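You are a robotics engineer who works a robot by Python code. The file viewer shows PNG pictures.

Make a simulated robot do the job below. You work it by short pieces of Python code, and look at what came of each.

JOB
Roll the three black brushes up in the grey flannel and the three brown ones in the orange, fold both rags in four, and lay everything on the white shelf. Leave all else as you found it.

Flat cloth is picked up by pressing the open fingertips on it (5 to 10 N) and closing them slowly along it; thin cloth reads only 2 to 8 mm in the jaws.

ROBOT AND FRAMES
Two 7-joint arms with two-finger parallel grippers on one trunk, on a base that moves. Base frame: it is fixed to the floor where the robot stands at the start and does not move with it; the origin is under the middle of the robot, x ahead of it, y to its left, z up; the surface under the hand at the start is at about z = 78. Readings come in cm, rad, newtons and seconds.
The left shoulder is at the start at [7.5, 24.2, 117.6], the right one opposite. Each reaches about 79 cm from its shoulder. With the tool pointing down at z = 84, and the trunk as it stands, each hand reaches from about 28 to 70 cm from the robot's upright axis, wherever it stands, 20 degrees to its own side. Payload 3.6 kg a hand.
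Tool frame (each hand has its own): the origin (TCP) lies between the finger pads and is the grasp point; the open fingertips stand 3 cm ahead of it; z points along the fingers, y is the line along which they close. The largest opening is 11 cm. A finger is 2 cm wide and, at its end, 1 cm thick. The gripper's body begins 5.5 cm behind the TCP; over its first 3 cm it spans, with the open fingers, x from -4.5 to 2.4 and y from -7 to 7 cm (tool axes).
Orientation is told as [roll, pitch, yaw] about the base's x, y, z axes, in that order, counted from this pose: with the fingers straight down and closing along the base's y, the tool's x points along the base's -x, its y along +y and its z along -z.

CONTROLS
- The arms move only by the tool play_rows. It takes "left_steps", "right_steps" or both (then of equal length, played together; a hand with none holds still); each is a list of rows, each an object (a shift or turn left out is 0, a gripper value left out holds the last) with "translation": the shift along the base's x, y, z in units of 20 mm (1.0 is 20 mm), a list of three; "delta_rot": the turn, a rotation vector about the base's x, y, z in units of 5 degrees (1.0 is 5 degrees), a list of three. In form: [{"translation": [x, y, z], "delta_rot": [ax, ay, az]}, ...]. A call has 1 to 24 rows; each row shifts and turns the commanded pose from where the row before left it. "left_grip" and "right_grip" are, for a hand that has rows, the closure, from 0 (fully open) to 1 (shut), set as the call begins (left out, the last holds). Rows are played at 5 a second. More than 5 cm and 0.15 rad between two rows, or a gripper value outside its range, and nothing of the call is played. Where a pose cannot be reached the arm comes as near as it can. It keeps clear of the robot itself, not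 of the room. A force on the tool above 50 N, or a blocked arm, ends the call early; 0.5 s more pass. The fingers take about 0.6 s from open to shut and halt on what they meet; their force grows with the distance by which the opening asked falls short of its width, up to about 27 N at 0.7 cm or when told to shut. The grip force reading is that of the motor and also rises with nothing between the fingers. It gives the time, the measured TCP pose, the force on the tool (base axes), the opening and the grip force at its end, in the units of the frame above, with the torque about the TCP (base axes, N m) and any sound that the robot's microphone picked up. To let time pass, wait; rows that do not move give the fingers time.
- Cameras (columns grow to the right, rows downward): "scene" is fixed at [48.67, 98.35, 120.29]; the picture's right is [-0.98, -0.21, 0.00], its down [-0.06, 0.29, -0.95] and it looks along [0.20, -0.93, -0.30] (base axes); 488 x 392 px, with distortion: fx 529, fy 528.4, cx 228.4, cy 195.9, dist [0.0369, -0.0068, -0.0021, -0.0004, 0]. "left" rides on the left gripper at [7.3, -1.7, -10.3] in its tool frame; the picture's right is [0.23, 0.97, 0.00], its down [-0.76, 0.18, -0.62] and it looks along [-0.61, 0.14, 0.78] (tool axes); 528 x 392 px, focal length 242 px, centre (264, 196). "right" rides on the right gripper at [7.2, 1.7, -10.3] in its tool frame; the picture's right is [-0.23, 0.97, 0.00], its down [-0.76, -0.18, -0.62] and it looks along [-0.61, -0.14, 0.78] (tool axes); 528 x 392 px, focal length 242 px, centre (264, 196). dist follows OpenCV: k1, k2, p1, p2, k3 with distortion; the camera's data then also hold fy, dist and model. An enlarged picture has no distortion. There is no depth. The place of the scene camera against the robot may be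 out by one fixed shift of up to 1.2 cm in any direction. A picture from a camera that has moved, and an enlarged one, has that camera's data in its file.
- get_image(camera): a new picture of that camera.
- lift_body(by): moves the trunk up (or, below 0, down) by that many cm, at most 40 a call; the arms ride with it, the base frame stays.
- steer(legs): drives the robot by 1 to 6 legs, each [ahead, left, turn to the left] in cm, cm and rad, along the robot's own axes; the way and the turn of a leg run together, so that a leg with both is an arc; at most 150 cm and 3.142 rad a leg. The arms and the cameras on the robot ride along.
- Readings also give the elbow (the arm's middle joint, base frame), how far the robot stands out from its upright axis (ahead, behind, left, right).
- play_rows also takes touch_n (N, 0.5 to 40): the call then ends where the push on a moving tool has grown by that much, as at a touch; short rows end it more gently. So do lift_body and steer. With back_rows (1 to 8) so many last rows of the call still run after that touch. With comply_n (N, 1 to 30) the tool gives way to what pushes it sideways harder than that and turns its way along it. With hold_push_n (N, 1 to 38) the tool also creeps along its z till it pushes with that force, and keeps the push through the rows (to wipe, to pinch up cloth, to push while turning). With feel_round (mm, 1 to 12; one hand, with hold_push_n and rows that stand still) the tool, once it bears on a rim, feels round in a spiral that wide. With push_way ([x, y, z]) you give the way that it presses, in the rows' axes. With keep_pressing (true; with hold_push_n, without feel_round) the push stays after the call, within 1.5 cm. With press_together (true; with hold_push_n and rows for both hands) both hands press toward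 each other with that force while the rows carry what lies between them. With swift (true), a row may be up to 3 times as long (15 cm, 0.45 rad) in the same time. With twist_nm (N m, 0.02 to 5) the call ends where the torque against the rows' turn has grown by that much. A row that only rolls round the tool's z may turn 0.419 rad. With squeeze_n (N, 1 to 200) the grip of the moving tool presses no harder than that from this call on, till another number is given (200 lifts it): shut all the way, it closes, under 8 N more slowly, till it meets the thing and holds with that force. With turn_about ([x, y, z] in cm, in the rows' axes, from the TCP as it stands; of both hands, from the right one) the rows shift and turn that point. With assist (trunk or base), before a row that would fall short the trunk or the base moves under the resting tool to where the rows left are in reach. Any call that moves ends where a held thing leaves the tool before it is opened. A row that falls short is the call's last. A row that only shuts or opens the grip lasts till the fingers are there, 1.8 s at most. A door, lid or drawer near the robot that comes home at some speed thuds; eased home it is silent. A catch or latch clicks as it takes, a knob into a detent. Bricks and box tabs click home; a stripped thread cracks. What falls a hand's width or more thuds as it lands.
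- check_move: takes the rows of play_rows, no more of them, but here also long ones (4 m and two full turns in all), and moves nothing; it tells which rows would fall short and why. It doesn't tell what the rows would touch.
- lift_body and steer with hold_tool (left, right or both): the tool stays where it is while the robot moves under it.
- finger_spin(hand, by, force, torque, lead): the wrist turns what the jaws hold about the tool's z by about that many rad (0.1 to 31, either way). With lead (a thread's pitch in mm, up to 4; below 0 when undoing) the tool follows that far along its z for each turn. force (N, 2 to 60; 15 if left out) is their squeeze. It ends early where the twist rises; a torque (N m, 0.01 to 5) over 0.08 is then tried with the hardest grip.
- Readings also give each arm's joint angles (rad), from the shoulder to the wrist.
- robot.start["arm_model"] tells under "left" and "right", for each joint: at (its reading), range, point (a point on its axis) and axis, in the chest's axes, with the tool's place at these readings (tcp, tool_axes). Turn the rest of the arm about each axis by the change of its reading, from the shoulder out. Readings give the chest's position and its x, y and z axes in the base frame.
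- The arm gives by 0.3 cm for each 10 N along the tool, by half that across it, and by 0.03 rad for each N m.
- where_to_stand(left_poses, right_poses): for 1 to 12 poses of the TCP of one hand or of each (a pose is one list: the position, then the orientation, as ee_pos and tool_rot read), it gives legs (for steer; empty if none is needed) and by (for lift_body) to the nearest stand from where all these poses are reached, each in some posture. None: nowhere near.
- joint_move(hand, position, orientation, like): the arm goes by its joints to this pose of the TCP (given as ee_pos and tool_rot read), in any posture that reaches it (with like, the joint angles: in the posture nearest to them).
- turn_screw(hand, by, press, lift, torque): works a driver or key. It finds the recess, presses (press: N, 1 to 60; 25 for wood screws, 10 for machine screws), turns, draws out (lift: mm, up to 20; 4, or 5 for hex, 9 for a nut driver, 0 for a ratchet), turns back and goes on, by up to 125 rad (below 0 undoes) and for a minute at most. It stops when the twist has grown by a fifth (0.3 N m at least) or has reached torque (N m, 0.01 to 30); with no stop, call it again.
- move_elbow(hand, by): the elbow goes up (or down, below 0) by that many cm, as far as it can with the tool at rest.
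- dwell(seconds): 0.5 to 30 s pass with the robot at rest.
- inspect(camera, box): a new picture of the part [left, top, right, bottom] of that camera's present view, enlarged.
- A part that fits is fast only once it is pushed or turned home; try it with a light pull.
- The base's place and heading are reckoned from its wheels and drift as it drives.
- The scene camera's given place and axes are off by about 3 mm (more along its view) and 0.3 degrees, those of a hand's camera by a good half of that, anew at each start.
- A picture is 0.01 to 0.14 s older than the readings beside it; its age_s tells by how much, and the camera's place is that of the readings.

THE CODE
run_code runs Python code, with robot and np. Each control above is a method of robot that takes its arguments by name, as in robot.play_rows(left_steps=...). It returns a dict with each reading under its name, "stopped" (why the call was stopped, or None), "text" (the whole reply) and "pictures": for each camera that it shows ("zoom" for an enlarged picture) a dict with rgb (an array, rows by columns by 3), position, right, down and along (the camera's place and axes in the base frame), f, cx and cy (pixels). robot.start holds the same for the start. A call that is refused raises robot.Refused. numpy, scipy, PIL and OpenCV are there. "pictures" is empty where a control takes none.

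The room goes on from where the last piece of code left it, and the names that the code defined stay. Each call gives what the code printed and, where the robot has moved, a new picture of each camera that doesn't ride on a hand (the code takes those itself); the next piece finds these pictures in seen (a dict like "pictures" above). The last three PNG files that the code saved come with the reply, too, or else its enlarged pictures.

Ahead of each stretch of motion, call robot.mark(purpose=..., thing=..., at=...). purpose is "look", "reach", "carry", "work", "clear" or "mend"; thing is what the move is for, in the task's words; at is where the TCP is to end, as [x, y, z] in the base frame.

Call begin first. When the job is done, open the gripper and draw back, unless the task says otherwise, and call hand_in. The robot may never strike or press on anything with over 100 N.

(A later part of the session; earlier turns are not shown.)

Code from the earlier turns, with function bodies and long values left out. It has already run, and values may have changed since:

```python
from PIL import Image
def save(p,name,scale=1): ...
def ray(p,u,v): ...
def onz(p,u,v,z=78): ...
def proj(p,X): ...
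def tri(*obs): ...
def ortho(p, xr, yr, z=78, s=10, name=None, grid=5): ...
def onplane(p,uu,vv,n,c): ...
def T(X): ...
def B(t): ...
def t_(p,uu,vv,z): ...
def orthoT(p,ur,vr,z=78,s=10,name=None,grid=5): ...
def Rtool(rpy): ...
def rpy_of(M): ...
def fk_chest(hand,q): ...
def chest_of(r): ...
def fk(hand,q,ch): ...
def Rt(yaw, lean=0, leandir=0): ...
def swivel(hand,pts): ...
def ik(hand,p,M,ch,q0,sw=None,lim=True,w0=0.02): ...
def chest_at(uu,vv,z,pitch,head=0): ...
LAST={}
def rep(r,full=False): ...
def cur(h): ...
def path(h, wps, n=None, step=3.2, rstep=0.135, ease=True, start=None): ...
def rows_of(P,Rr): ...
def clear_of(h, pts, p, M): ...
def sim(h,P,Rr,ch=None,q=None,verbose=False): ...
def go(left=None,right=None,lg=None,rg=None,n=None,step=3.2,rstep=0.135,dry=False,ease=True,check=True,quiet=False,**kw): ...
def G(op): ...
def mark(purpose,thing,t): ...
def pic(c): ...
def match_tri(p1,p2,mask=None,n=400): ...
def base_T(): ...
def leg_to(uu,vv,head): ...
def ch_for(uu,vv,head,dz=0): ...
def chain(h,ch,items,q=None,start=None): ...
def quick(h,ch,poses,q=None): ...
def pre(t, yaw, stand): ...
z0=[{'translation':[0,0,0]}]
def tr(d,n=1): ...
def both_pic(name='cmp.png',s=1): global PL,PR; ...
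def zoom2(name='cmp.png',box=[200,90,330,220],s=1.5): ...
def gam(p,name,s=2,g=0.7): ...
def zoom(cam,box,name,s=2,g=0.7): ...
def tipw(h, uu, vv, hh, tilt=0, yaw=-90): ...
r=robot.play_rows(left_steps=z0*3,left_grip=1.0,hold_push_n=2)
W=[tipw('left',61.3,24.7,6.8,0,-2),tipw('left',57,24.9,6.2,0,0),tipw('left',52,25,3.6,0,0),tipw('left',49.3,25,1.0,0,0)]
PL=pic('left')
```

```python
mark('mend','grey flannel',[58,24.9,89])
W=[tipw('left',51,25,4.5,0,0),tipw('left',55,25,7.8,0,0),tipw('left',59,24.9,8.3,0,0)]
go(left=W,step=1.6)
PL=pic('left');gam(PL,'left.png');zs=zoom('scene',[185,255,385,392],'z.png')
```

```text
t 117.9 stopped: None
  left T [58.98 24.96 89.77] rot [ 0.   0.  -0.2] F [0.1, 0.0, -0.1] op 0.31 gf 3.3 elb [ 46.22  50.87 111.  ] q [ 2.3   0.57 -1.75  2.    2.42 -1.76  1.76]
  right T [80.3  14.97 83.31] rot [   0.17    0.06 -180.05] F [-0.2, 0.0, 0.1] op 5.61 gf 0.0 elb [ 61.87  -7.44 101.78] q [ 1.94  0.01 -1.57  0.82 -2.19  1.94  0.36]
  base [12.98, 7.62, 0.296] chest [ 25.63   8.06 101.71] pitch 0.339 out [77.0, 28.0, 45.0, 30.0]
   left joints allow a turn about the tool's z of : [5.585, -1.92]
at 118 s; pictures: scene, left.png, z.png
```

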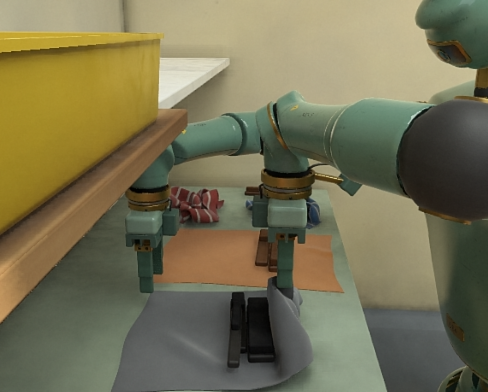

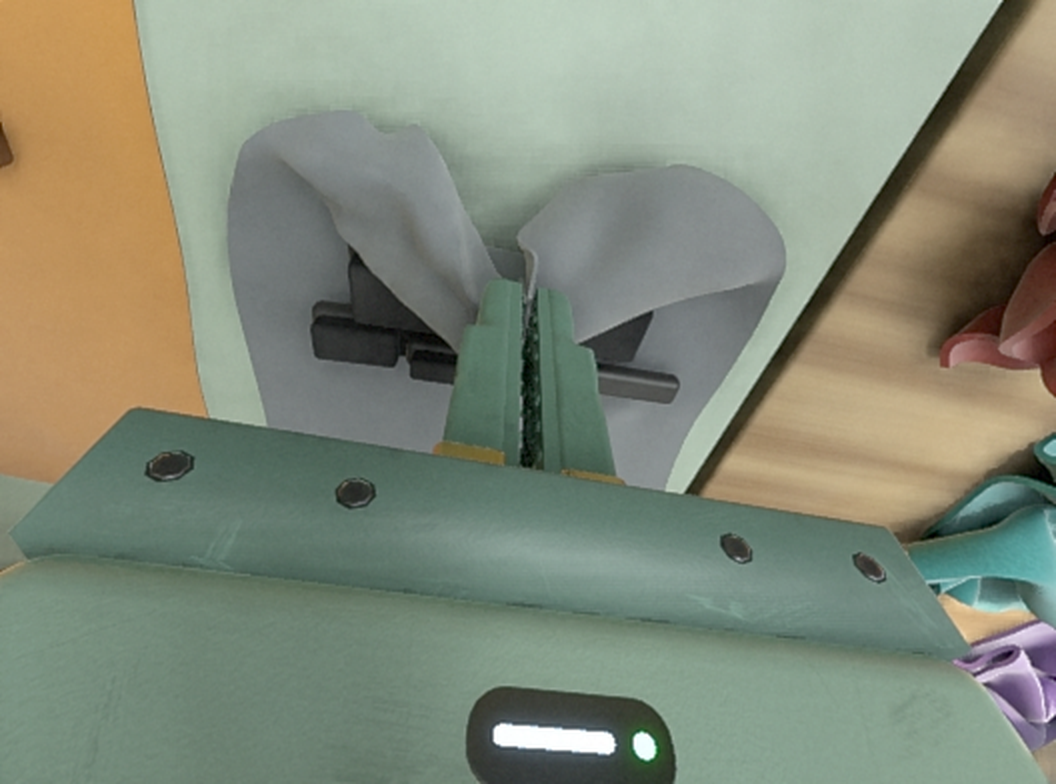

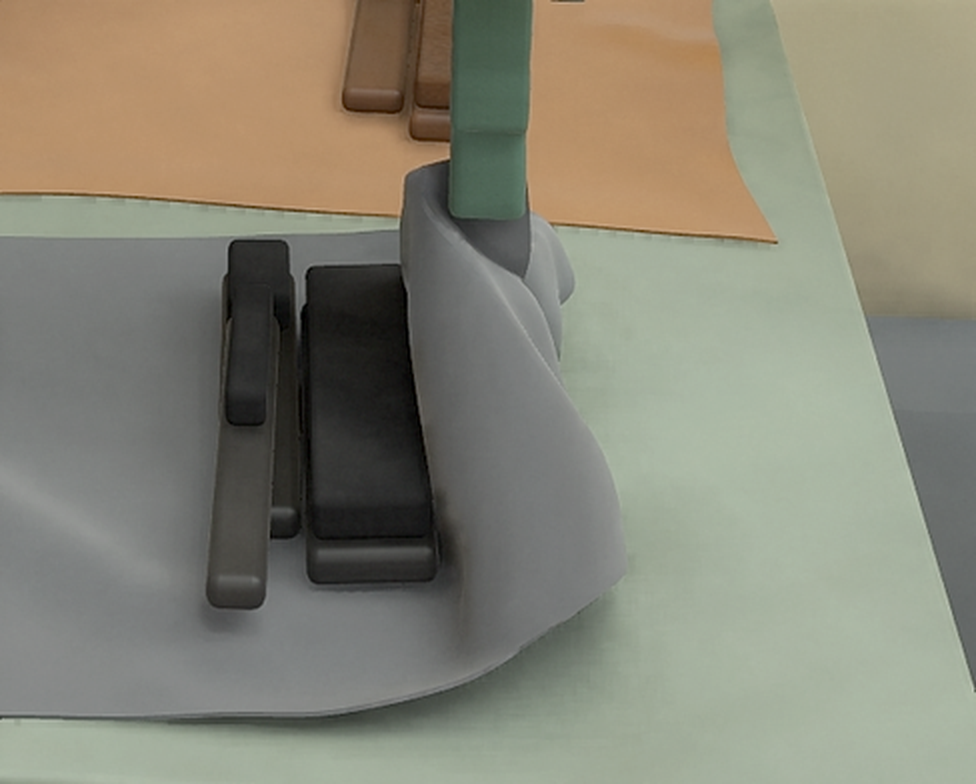

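```python
mark('mend','grey flannel',[51.5,25,82.6])
go(left=[tipw('left',55,25,6.0,0,0),tipw('left',51.0,25,1.4,0,0)],step=2,quiet=True)
r=robot.play_rows(left_steps=z0*2,left_grip=G(2.5));LAST['r']=r
mark('reach','black brushes',[63.5,26,86.3])
go(left=[([51.3,25,85.5],Rt(-8)),([57,25.5,87],Rt(-48)),([63.5,26,86.4],Rt(-90))],lg=G(2.5))
PL=pic('left');gam(PL,'left.png');zs=zoom('scene',[185,255,385,392],'z.png')
b=orthoT(PL,(52,76),(8,42),z=79.5,s=30,grid=1);Image.fromarray((255*(b/255.)**.7).astype(np.uint8)).save('o.png')
```

```text
t 123.7 stopped: None
  left T [63.45 25.95 86.37] rot [ -0.11   0.11 -89.58] F [0.3, -0.2, 0.0] op 2.52 gf 0.1 elb [ 48.5  50.5 102.2] q [ 1.94  0.54 -1.46  1.84  2.33 -2.07  0.26]
  right T [80.29 14.96 83.32] rot [   0.17    0.06 -180.05] F [-0.4, -0.3, 0.2] op 5.61 gf 0.1 elb [ 61.87  -7.44 101.78] q [ 1.94  0.01 -1.57  0.82 -2.19  1.94  0.36]
  base [12.98, 7.62, 0.296] chest [ 25.58   8.03 101.81] pitch 0.337 out [77.0, 28.0, 44.0, 30.0]
   left joints allow a turn about the tool's z of : [3.84, -3.491]
at 124 s; pictures: scene, left.png, z.png, o.png
```

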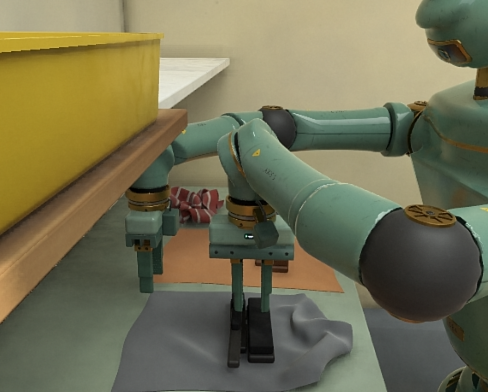

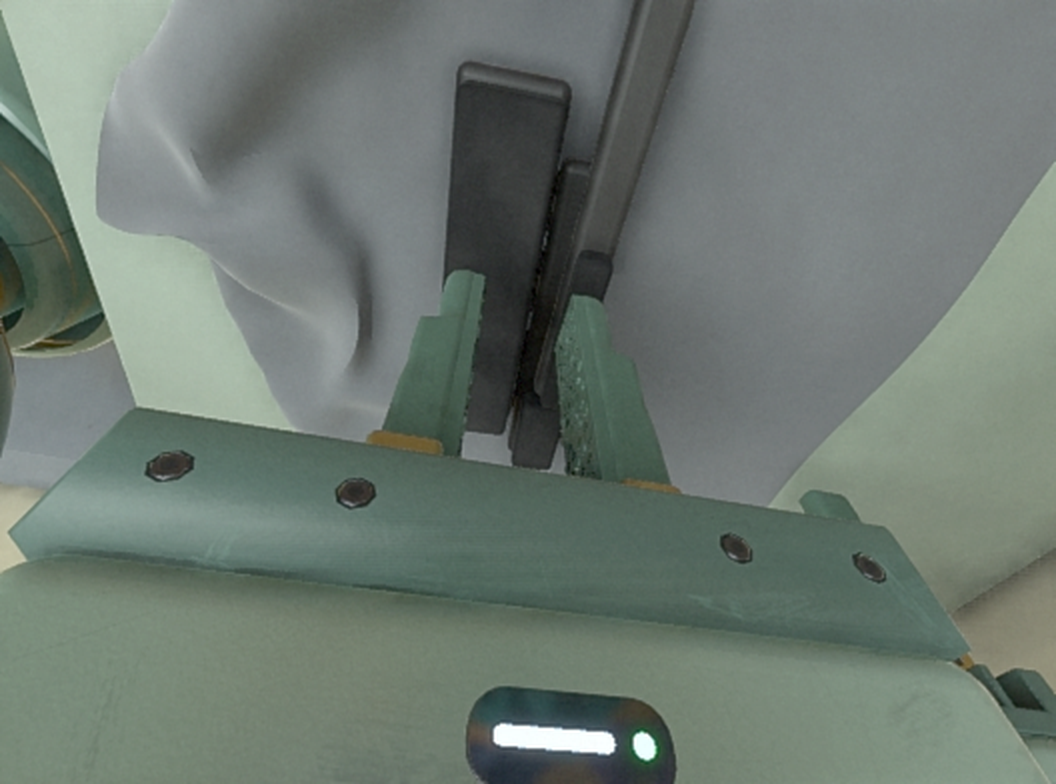

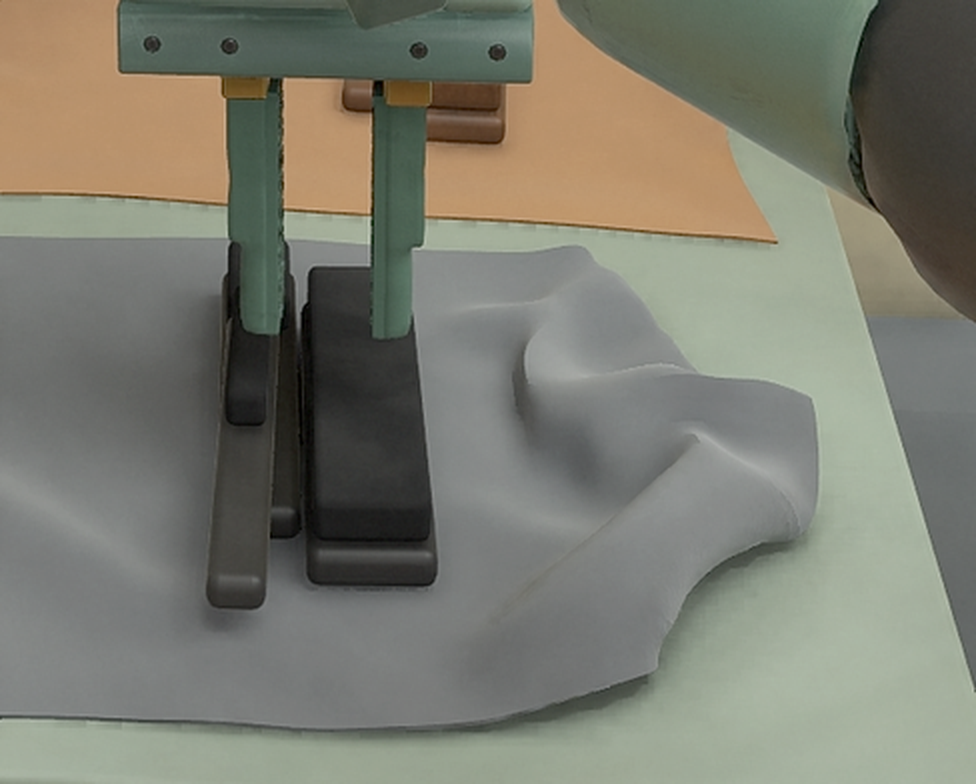

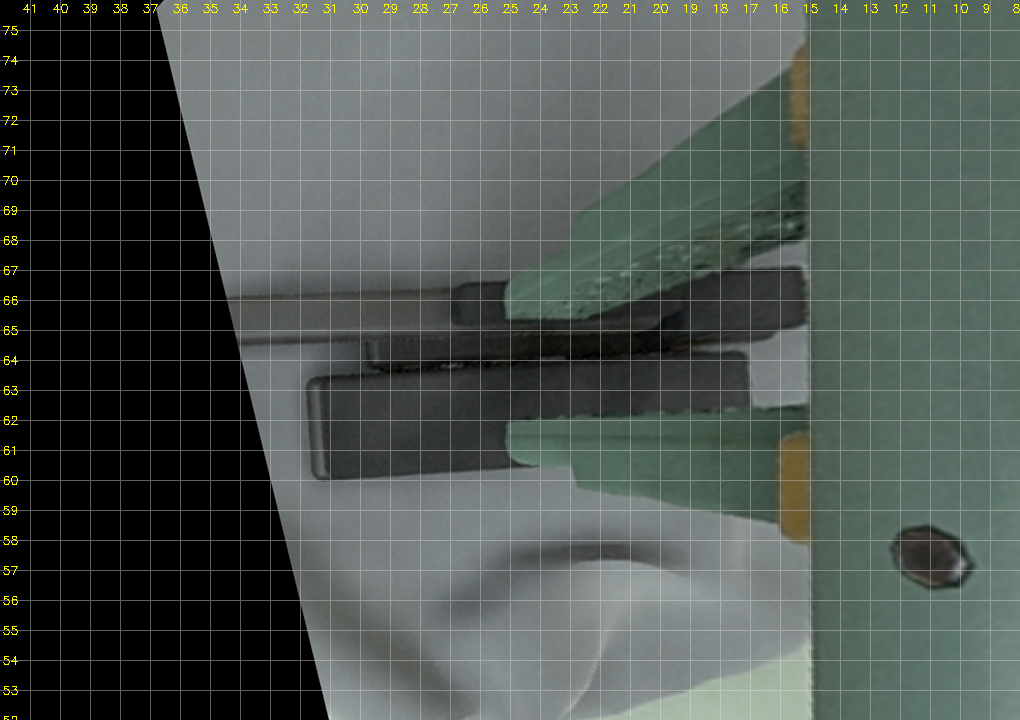

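```python
PR=pic('right');S3=pic('scene')
a=orthoT(PR,(62,88),(6,42),z=77.9,s=25,grid=1);b=orthoT(S3,(62,88),(6,42),z=77.9,s=25,grid=1)
Image.fromarray((255*(np.hstack([a,b])/255.)**.7).astype(np.uint8)).save('o.png')
go(left=[([63.35,25.2,84.5],Rt(-86.8)),([63.35,25.0,81.75],None)],lg=G(8.0),n=6,quiet=True)
r=robot.play_rows(left_steps=z0,left_grip=1.0,squeeze_n=10);rep(r)
PL=pic('left');gam(PL,'left.png')
```

```text
t 131.0 stopped: None
  left T [63.39 25.05 81.72] rot [  0.17  -0.11 -87.  ] F [-0.3, -0.1, 0.8] op 5.95 gf 8.2 elb [48.77 50.08 98.8 ] q [ 1.82  0.53 -1.47  1.85  2.18 -2.02  0.3 ]
  right T [80.27 14.96 83.34] rot [   0.17    0.06 -180.05] F [-0.1, -0.1, 0.2] op 5.61 gf 0.1 elb [ 61.87  -7.44 101.78] q [ 1.94  0.01 -1.57  0.82 -2.19  1.94  0.36]
  base [12.98, 7.62, 0.296] chest [ 25.62   8.03 101.74] pitch 0.338 out [77.0, 28.0, 44.0, 30.0]
   left_mean force : [0.15, 0.0, -0.39]
   right_mean force : [-0.23, -0.19, 0.17]
   left joints allow a turn about the tool's z of : [3.84, -3.491]
at 131 s; pictures: scene, o.png, left.png
```

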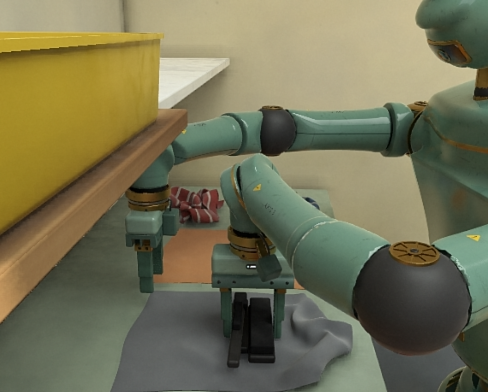

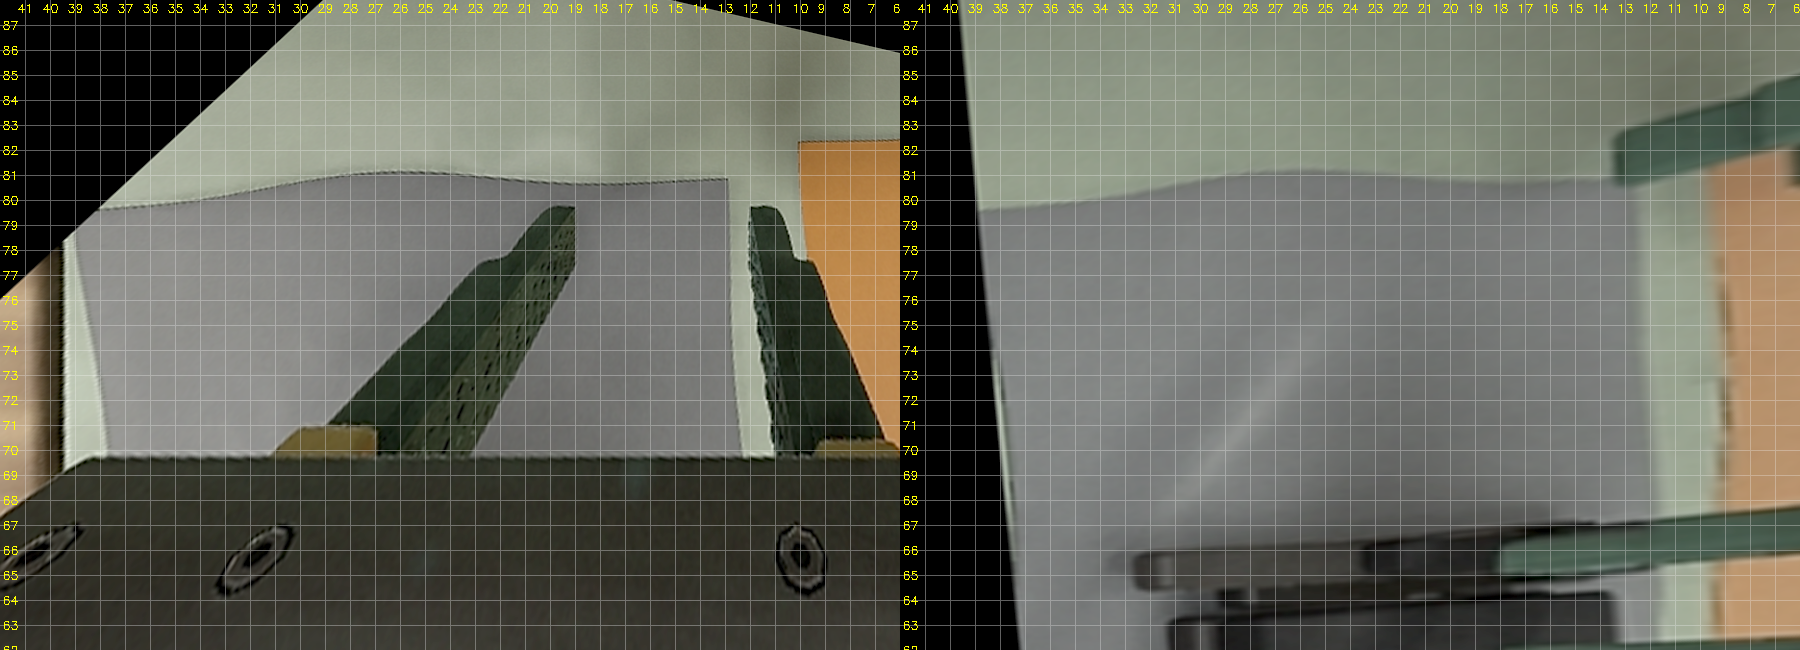

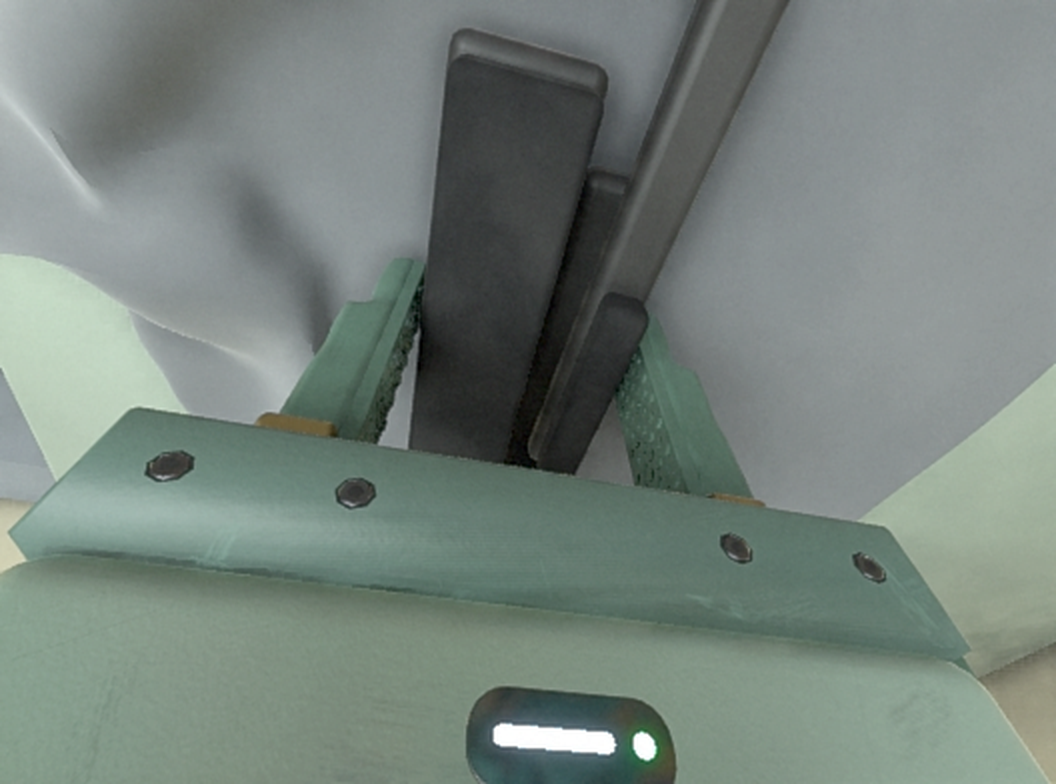

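```python
mark('mend','black brushes',[67.4,25,81.7])
r=go(left=[([63.6,25,82.5],None),([67.2,25,82.5],Rt(-87.3)),([67.4,25,82.2],None)],right=[([82,13.5,83.3],Rt(-180))],n=7)
if r and not r['stopped']:
    r=go(left=[([67.4,25,81.4],Rt(-87.3))],n=2,touch_n=2,ease=False)
PL=pic('left');gam(PL,'left.png')
```

```text
t 133.2 stopped: None
  left T [67.42 24.99 82.22] rot [  0.     0.   -87.06] F [0.5, 0.2, -0.8] op 5.95 gf 8.1 elb [50.05 48.1  98.99] q [ 1.83  0.45 -1.45  1.66  2.19 -2.04  0.19]
  right T [81.97 13.5  83.24] rot [  -0.29   -0.11 -179.99] F [-0.3, -0.3, 0.0] op 5.61 gf 0.0 elb [ 61.93  -7.55 101.79] q [ 1.94  0.01 -1.57  0.74 -2.18  1.93  0.28]
  base [12.98, 7.62, 0.296] chest [ 25.64   8.03 101.73] pitch 0.338 out [78.0, 28.0, 42.0, 30.0]
   left joints allow a turn about the tool's z of : [3.665, -3.491]
   right joints allow a turn about the tool's z of : [2.793, -3.316]
t 134.4 stopped: stopped in row 2 (left hand): the force on the tool changed by as much as was asked; the commanded pose now lies on the row's line, as far along as the tool got
  left T [67.35 24.99 81.76] rot [ -0.17   0.   -87.46] F [0.0, -0.2, 0.0] op 5.95 gf 7.7 elb [50.03 48.11 98.6 ] q [ 1.82  0.45 -1.45  1.66  2.17 -2.03  0.18]
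  right T [81.95 13.5  83.25] rot [  -0.29   -0.11 -179.99] F [-0.2, -0.2, 0.1] op 5.61 gf 0.1 elb [ 61.93  -7.55 101.79] q [ 1.94  0.01 -1.57  0.74 -2.18  1.93  0.28]
  base [12.98, 7.62, 0.296] chest [ 25.63   8.03 101.73] pitch 0.338 out [78.0, 28.0, 42.0, 30.0]
   left joints allow a turn about the tool's z of : [3.665, -3.491]
   stopped in row 2 (left hand) : the force on the tool changed by as much as was asked; the commanded pose now lies on the row's line, as far along as the tool got
at 134 s; pictures: scene, left.png
```

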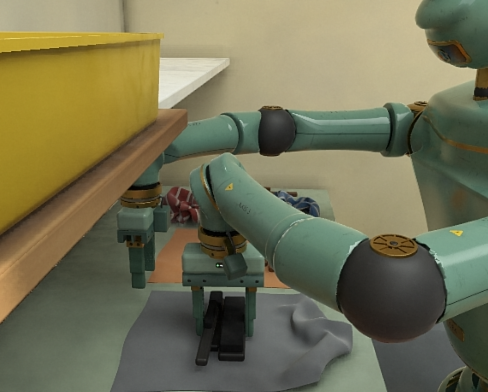

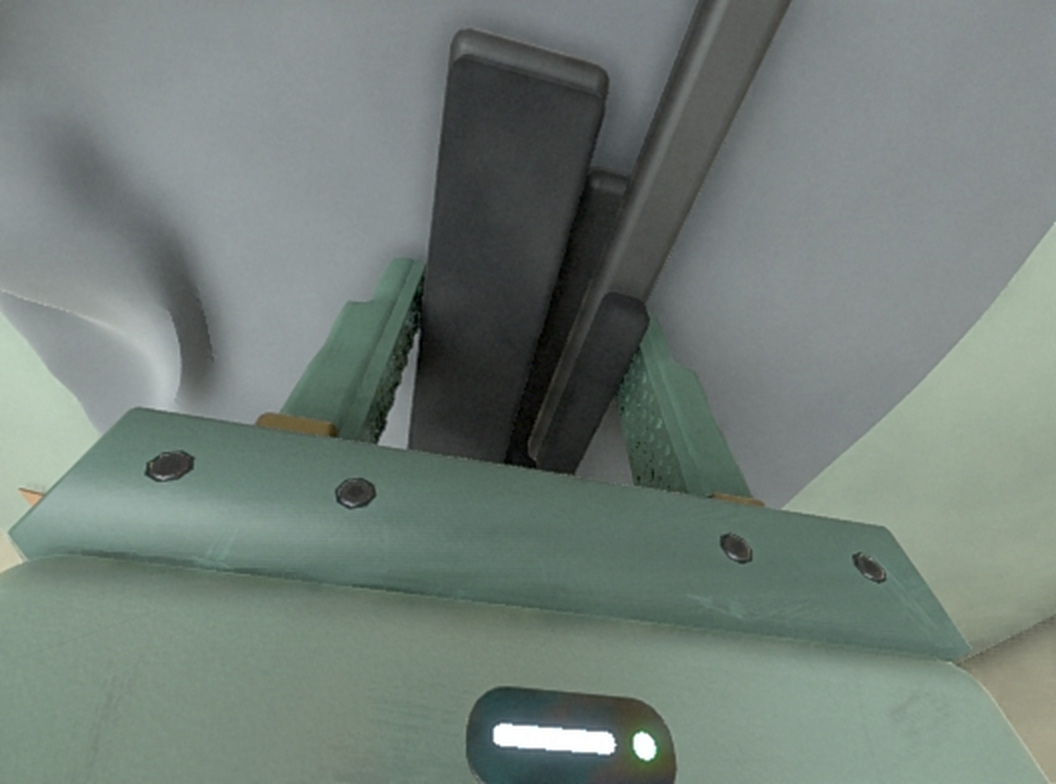

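```python
mark('clear','black brushes',[67.4,25,85.5])
r=robot.play_rows(left_steps=z0*2,left_grip=G(7.2));LAST['r']=r
mark('reach','grey flannel',[79.7,35.1,83.6])
WL=[([67.4,25,85.6],None),([71,32,85.7],Rt(-125)),([79.7,35.3,83.6],Rt(-177.5))]
WR=[([82,13.5,83.3],None),([80.6,16.6,83.0],Rt(-178))]
go(left=WL,right=WR,dry=True)
r=go(left=WL,right=WR)
ch=chest_of(LAST['r'])
arc=[(79,2.5,-5),(76,5.5,-18),(72,7.6,-30),(68,7.3,-42),(65,4.2,-50)]
go(left=[tipw('left',a-0.5,34.6,b,c,-177.5) for a,b,c in arc],right=[tipw('right',a,17.3,b,c,-177.5) for a,b,c in arc],dry=True)
PL=pic('left');PR=pic('right')
a=orthoT(PR,(70,88),(8,28),z=77.9,s=35,grid=1);b=orthoT(PL,(70,88),(24,44),z=78.4,s=35,grid=1)
Image.fromarray((255*(np.hstack([b,a])/255.)**.7).astype(np.uint8)).save('o.png')
```

```text
rows 14
left sim: err 0.00 shelf 1.8 wall 74.9 end q [ 1.69  0.23 -0.95  0.9   1.91 -2.36 -1.88] elb [52.4  42.31 95.99] sw 55
right sim: err 0.00 shelf 3.8 wall 41.0 end q [ 1.93 -0.08 -1.58  0.68 -2.18  1.93  0.28] elb [ 61.13  -4.82 101.65] sw 91
check: every row is in reach
t 138.6 stopped: None
  left T [79.78 35.4  83.58] rot [  -0.11    0.   -177.47] F [-0.1, -0.1, 0.1] op 7.24 gf 0.0 elb [52.46 42.1  95.69] q [ 1.69  0.23 -0.92  0.9   1.89 -2.38 -1.87]
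  right T [80.61 16.59 82.99] rot [   0.17   -0.17 -177.99] F [-0.2, -0.2, 0.0] op 5.61 gf 0.0 elb [ 61.05  -4.72 101.69] q [ 1.94 -0.08 -1.58  0.68 -2.17  1.93  0.27]
  base [12.98, 7.62, 0.296] chest [ 25.63   8.05 101.67] pitch 0.339 out [80.0, 28.0, 37.0, 30.0]
   left joints allow a turn about the tool's z of : [1.222, -5.061]
   right joints allow a turn about the tool's z of : [2.793, -3.316]
rows 8
left sim: err 0.00 shelf 2.4 wall 82.0 end q [ 0.99  0.87 -0.72  2.49  1.1  -1.88 -1.55] elb [33.64 57.06 85.14] sw 60
right sim: err 0.00 shelf 3.0 wall 36.9 end q [ 2.19 -0.05 -1.93  2.02 -2.86  2.08  1.55] elb [ 60.56  -5.84 108.41] sw 115
check: every row is in reach
at 139 s; pictures: scene, o.png
```

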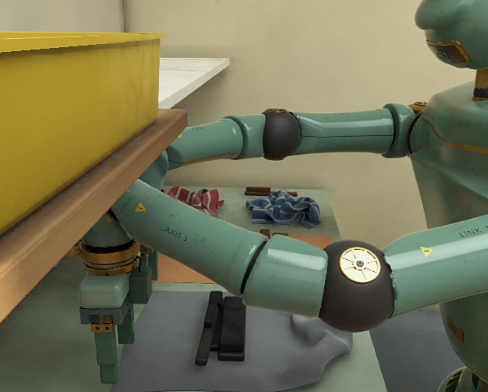

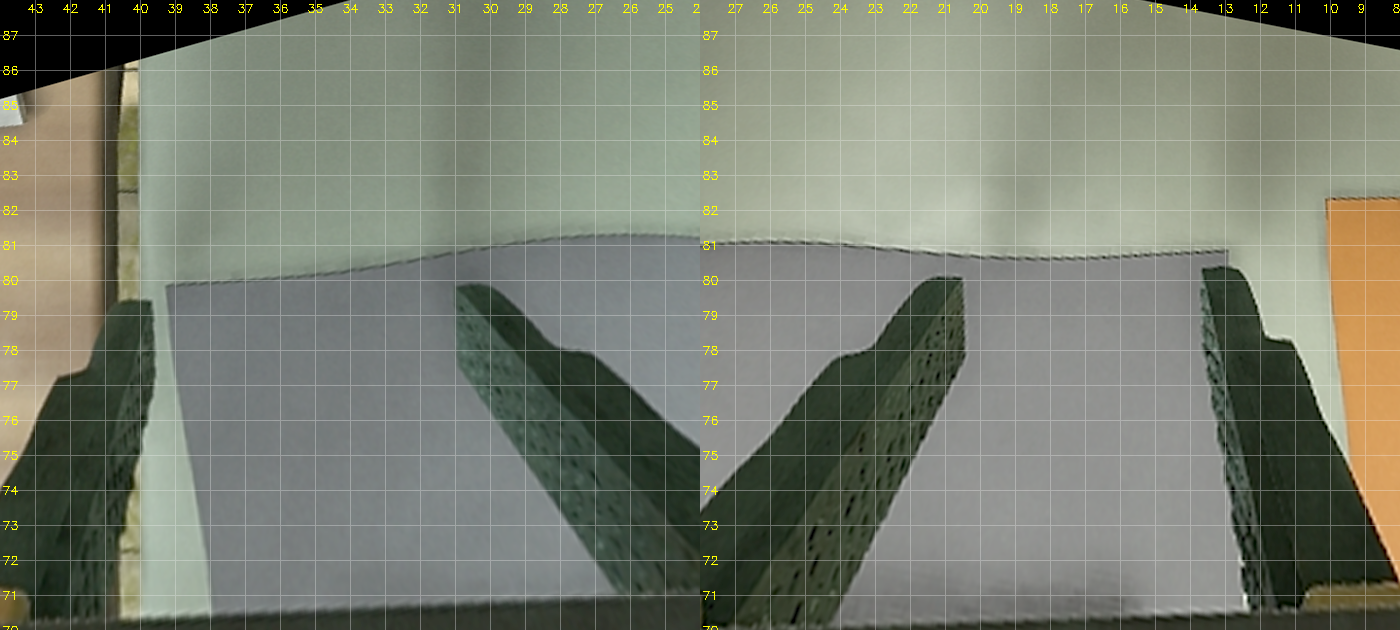

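```python
def pinch(hands,ops=(4.5,3.4,2.3),shift=None,push=7,first=4):
    sh=shift or {h:[0,0,0] for h in hands}
    if first:
        r=robot.play_rows(**{h+'_steps':z0*first for h in hands},hold_push_n=push);LAST['r']=r
        print('pressed',[(h,round(r[h+'_ee_pos'][2],2),r[h+'_force']) for h in hands])
    for op in ops:
        a={}
        for h in hands:
            a[h+'_steps']=tr(sh[h])+z0*(1 if op>0 else 3);a[h+'_grip']=G(op)
        r=robot.play_rows(**a,hold_push_n=push if op>1.5 else push-2,squeeze_n=200);LAST['r']=r
    rep(r);return r
go(left=[([80.25,35.45,81.8],Rt(-175.5))],right=[([80.75,16.75,81.1],Rt(-178))],n=3,lg=G(5.6),quiet=True)
mark('work','grey flannel',[80.75,17.3,80.9])
pinch(('left','right'),shift={'left':[0,-0.15,0],'right':[0,0.15,0]})
zoom2(box=[190,80,350,230])
```

```text
pressed [('left', 81.61, [1.6, 0.7, 7.4]), ('right', 80.7, [-0.4, 0.0, 7.9])]
t 142.9 stopped: None
  left T [80.15 34.9  81.61] rot [  -0.11    0.17 -175.64] F [-0.4, -0.5, 6.1] op 2.21 gf 0.8 elb [52.45 41.38 94.88] q [ 1.66  0.2  -0.92  0.86  1.81 -2.3  -1.91]
  right T [80.67 17.19 80.71] rot [   0.      0.34 -178.16] F [-0.1, -0.5, 7.3] op 2.14 gf 1.1 elb [ 60.66  -3.77 100.3 ] q [ 1.89 -0.11 -1.58  0.62 -2.18  1.88  0.28]
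  base [12.98, 7.62, 0.296] chest [ 25.53   8.01 101.68] pitch 0.338 out [81.0, 28.0, 36.0, 30.0]
   left joints allow a turn about the tool's z of : [1.047, -5.061]
   right joints allow a turn about the tool's z of : [2.793, -3.316]
at 143 s; pictures: scene, cmp.png
```

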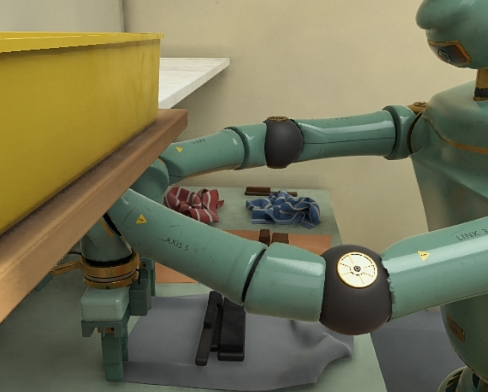

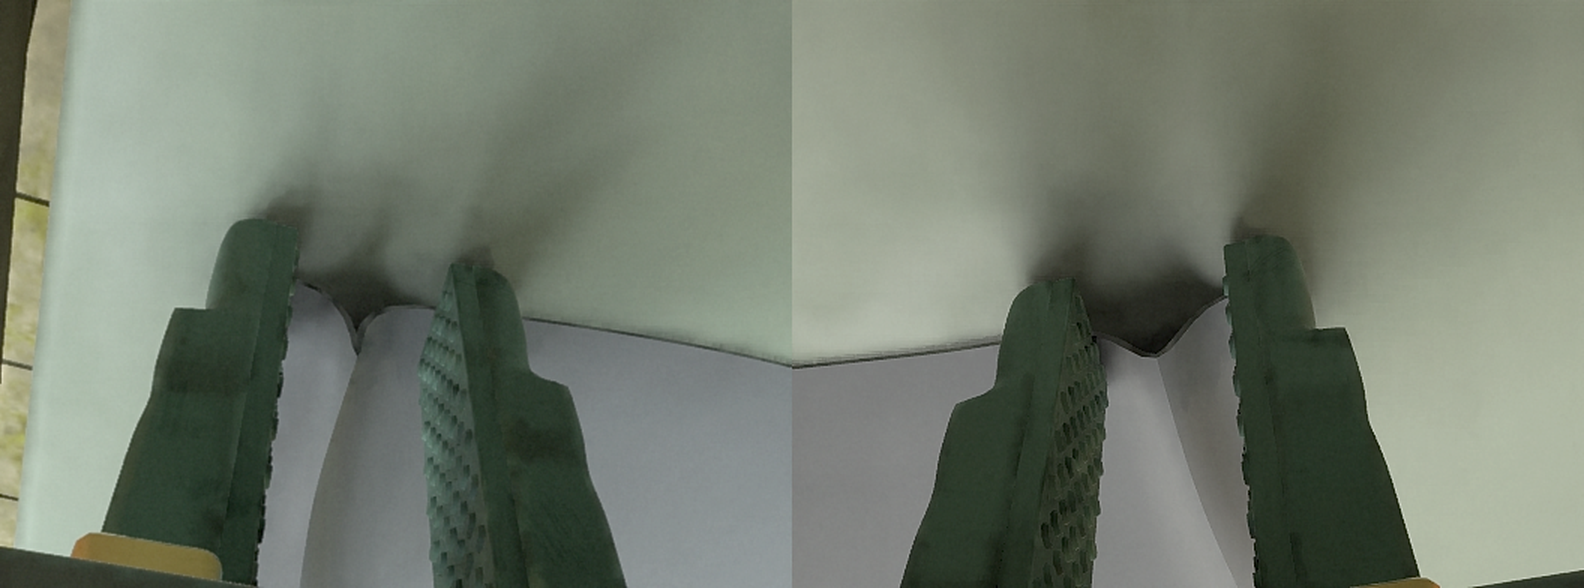

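```python
pinch(('left','right'),ops=(1.3,0),shift={'left':[0,-0.1,0],'right':[0,0.1,0]},first=0)
ZC={'left':81.65,'right':80.8}
mark('work','grey flannel',[63,17.3,83.5])
arc=[(79.3,2.4,-5),(76.3,5.4,-18),(72.5,7.5,-30),(68.5,7.4,-40)]
go(left=[tipw('left',a-0.5,34.6,b,c,-177) for a,b,c in arc],right=[tipw('right',a+0.2,17.4,b,c,-177) for a,b,c in arc],step=1.6,rstep=0.08)
both_pic('cmp.png',1.6);zs=zoom('scene',[135,255,335,392],'z.png')
```

```text
t 144.4 stopped: None
  left T [80.16 34.61 81.61] rot [   0.4     0.34 -175.29] F [1.1, -3.9, 4.6] op 0.41 gf 3.6 elb [52.48 41.38 94.8 ] q [ 1.66  0.2  -0.91  0.86  1.81 -2.3  -1.9 ]
  right T [80.64 17.5  80.67] rot [  -0.4     0.11 -178.1 ] F [-1.4, 3.6, 4.8] op 0.31 gf 6.1 elb [ 60.59  -3.68 100.33] q [ 1.89 -0.12 -1.58  0.62 -2.17  1.87  0.28]
  base [12.98, 7.62, 0.296] chest [ 25.58   8.02 101.68] pitch 0.338 out [81.0, 28.0, 36.0, 30.0]
   left_mean force : [1.03, -3.87, 4.63]
   right_mean force : [-1.3, 3.61, 4.86]
   left joints allow a turn about the tool's z of : [1.047, -5.061]
   right joints allow a turn about the tool's z of : [2.793, -3.316]
t 147.3 stopped: None
  left T [66.12 34.46 88.02] rot [   2.18   39.53 -176.5 ] F [1.4, -5.6, 0.0] op 0.2 gf 27.0 elb [39.83 55.64 88.91] q [ 1.29  0.77 -0.78  2.26  1.52 -2.1  -1.49]
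  right T [66.89 17.45 87.31] rot [   2.06   39.88 -176.1 ] F [-1.4, 4.5, 0.0] op 0.31 gf 6.0 elb [ 61.01  -9.66 110.1 ] q [ 2.23  0.07 -1.83  1.88 -2.58  1.85  1.38]
  base [12.98, 7.62, 0.296] chest [ 25.55   8.01 101.81] pitch 0.337 out [59.0, 28.0, 52.0, 30.0]
   left joints allow a turn about the tool's z of : [1.396, -4.363]
   right joints allow a turn about the tool's z of : [1.745, -4.887]
at 147 s; pictures: scene, cmp.png, z.png
```

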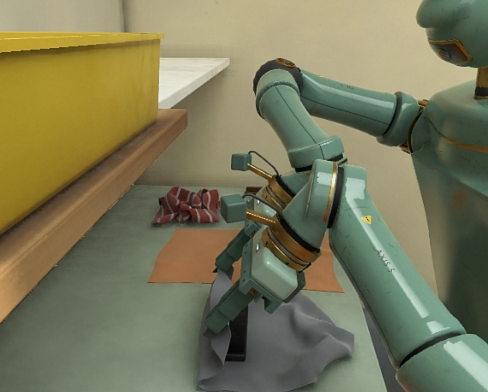

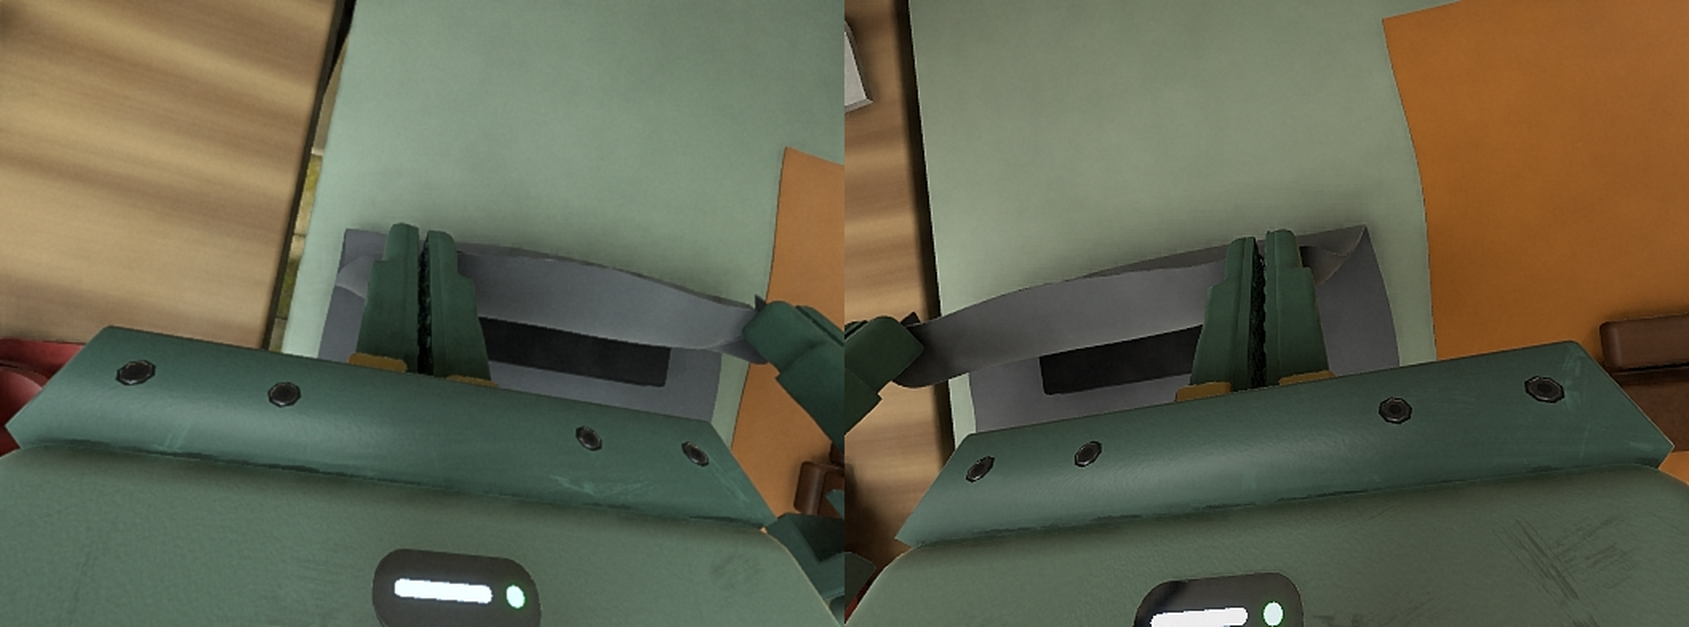

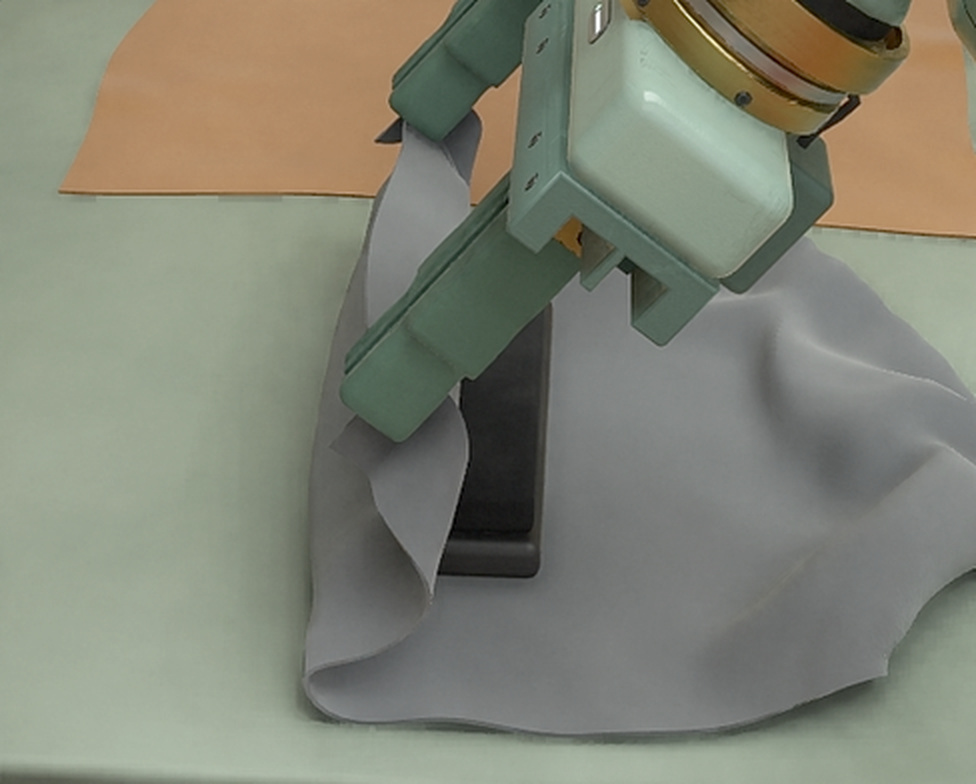

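```python
arc=[(66,6.6,-45),(63.8,5.2,-47)]
go(left=[tipw('left',a-0.5,34.3,b,c,-177) for a,b,c in arc],right=[tipw('right',a+0.2,17.5,b,c,-177) for a,b,c in arc],step=1.4,rstep=0.08)
both_pic('cmp.png',1.6);zs=zoom('scene',[165,275,315,392],'z.png')
```

```text
t 149.0 stopped: None
  left T [61.13 34.49 85.87] rot [   3.61   46.93 -174.95] F [1.5, -4.7, 0.2] op 0.2 gf 27.5 elb [34.62 57.37 86.52] q [ 1.06  0.88 -0.73  2.51  1.26 -1.99 -1.45]
  right T [61.8  17.49 85.05] rot [   3.5    46.81 -175.35] F [-1.4, 4.0, 0.3] op 0.27 gf 5.8 elb [ 58.82  -5.07 112.6 ] q [ 2.33 -0.09 -1.97  2.02 -2.6   1.88  1.68]
  base [12.98, 7.62, 0.296] chest [ 25.56   8.04 101.78] pitch 0.337 out [55.0, 28.0, 54.0, 30.0]
   left joints allow a turn about the tool's z of : [1.571, -5.236]
   right joints allow a turn about the tool's z of : [1.571, -5.061]
at 149 s; pictures: scene, cmp.png, z.png
```

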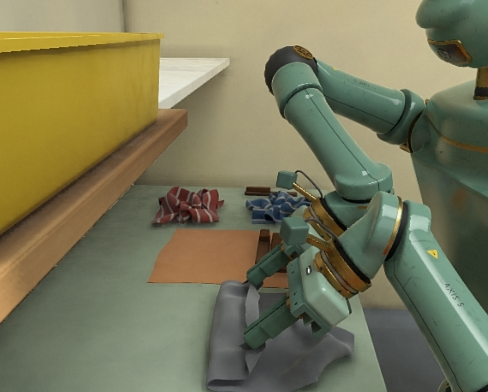

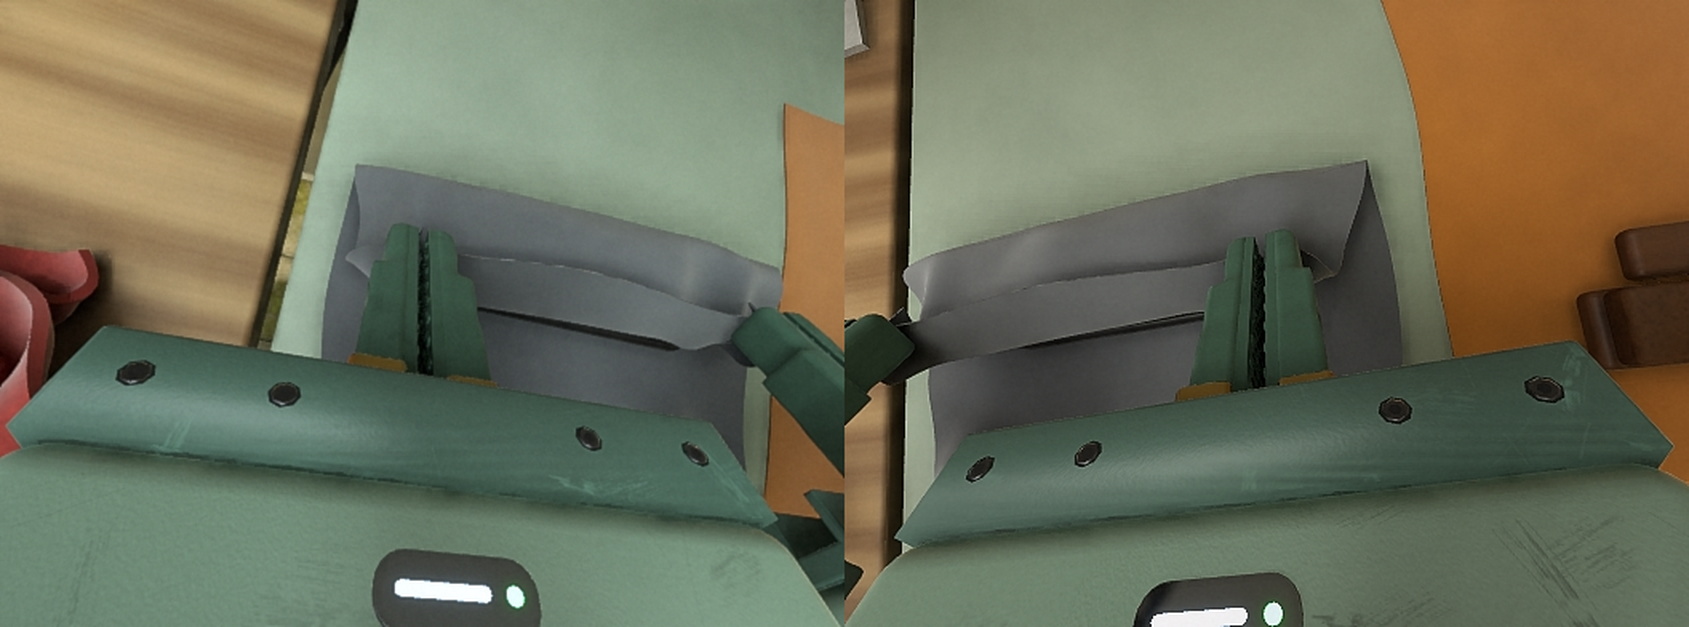

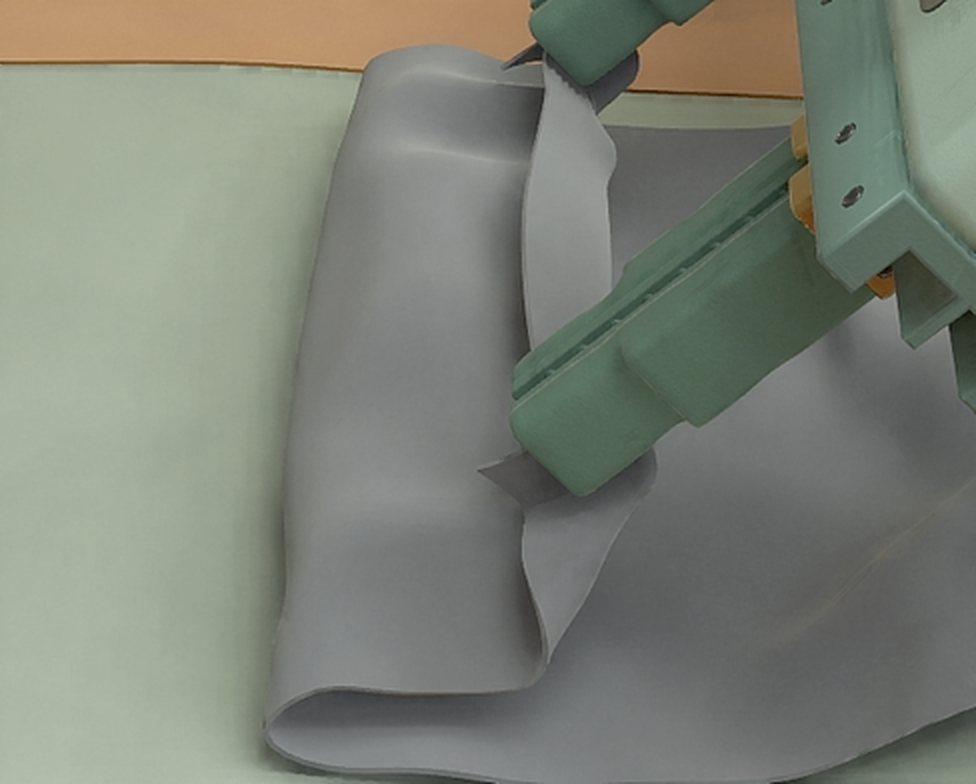

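```python
r=robot.lift_body(by=6,hold_tool='both');rep(r)
arc=[(61.9,4.3,-52)]
go(left=[tipw('left',a-0.5,34.2,b,c,-177) for a,b,c in arc],right=[tipw('right',a+0.2,17.6,b,c,-177) for a,b,c in arc],n=4)
both_pic('cmp.png',1.6);zs=zoom('scene',[175,275,325,392],'z.png')
```

```text
t 150.5 stopped: None
  left T [61.   34.45 85.88] rot [   3.38   46.7  -175.18] F [1.1, -3.6, 0.1] op 0.2 gf 27.3 elb [30.14 56.28 90.28] q [ 0.85  0.87 -0.8   2.37  0.96 -1.73 -1.62]
  right T [61.77 17.48 84.97] rot [   3.72   46.7  -175.24] F [-1.1, 2.9, 0.3] op 0.27 gf 5.2 elb [ 57.17  -4.38 114.5 ] q [ 2.12 -0.13 -2.1   1.91 -2.69  1.77  1.75]
  base [12.98, 7.62, 0.296] chest [ 22.94   7.58 107.74] pitch 0.263 out [54.0, 28.0, 54.0, 30.0]
t 151.8 stopped: None
  left T [59.1  34.3  84.87] rot [   3.67   51.91 -175.35] F [0.6, -1.2, 0.1] op 0.2 gf 27.2 elb [27.3  56.9  89.91] q [ 0.73  0.93 -0.81  2.45  0.74 -1.61 -1.62]
  right T [59.73 17.46 83.95] rot [   3.9    52.08 -175.18] F [-1.1, 0.7, 0.5] op 0.27 gf 5.7 elb [ 55.89  -1.51 114.3 ] q [ 2.13 -0.23 -2.17  1.94 -2.77  1.87  1.85]
  base [12.98, 7.62, 0.296] chest [ 22.91   7.57 107.74] pitch 0.263 out [53.0, 28.0, 55.0, 31.0]
   left joints allow a turn about the tool's z of : [1.745, -3.142]
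   right joints allow a turn about the tool's z of : [1.222, -5.061]
at 152 s; pictures: scene, cmp.png, z.png
```

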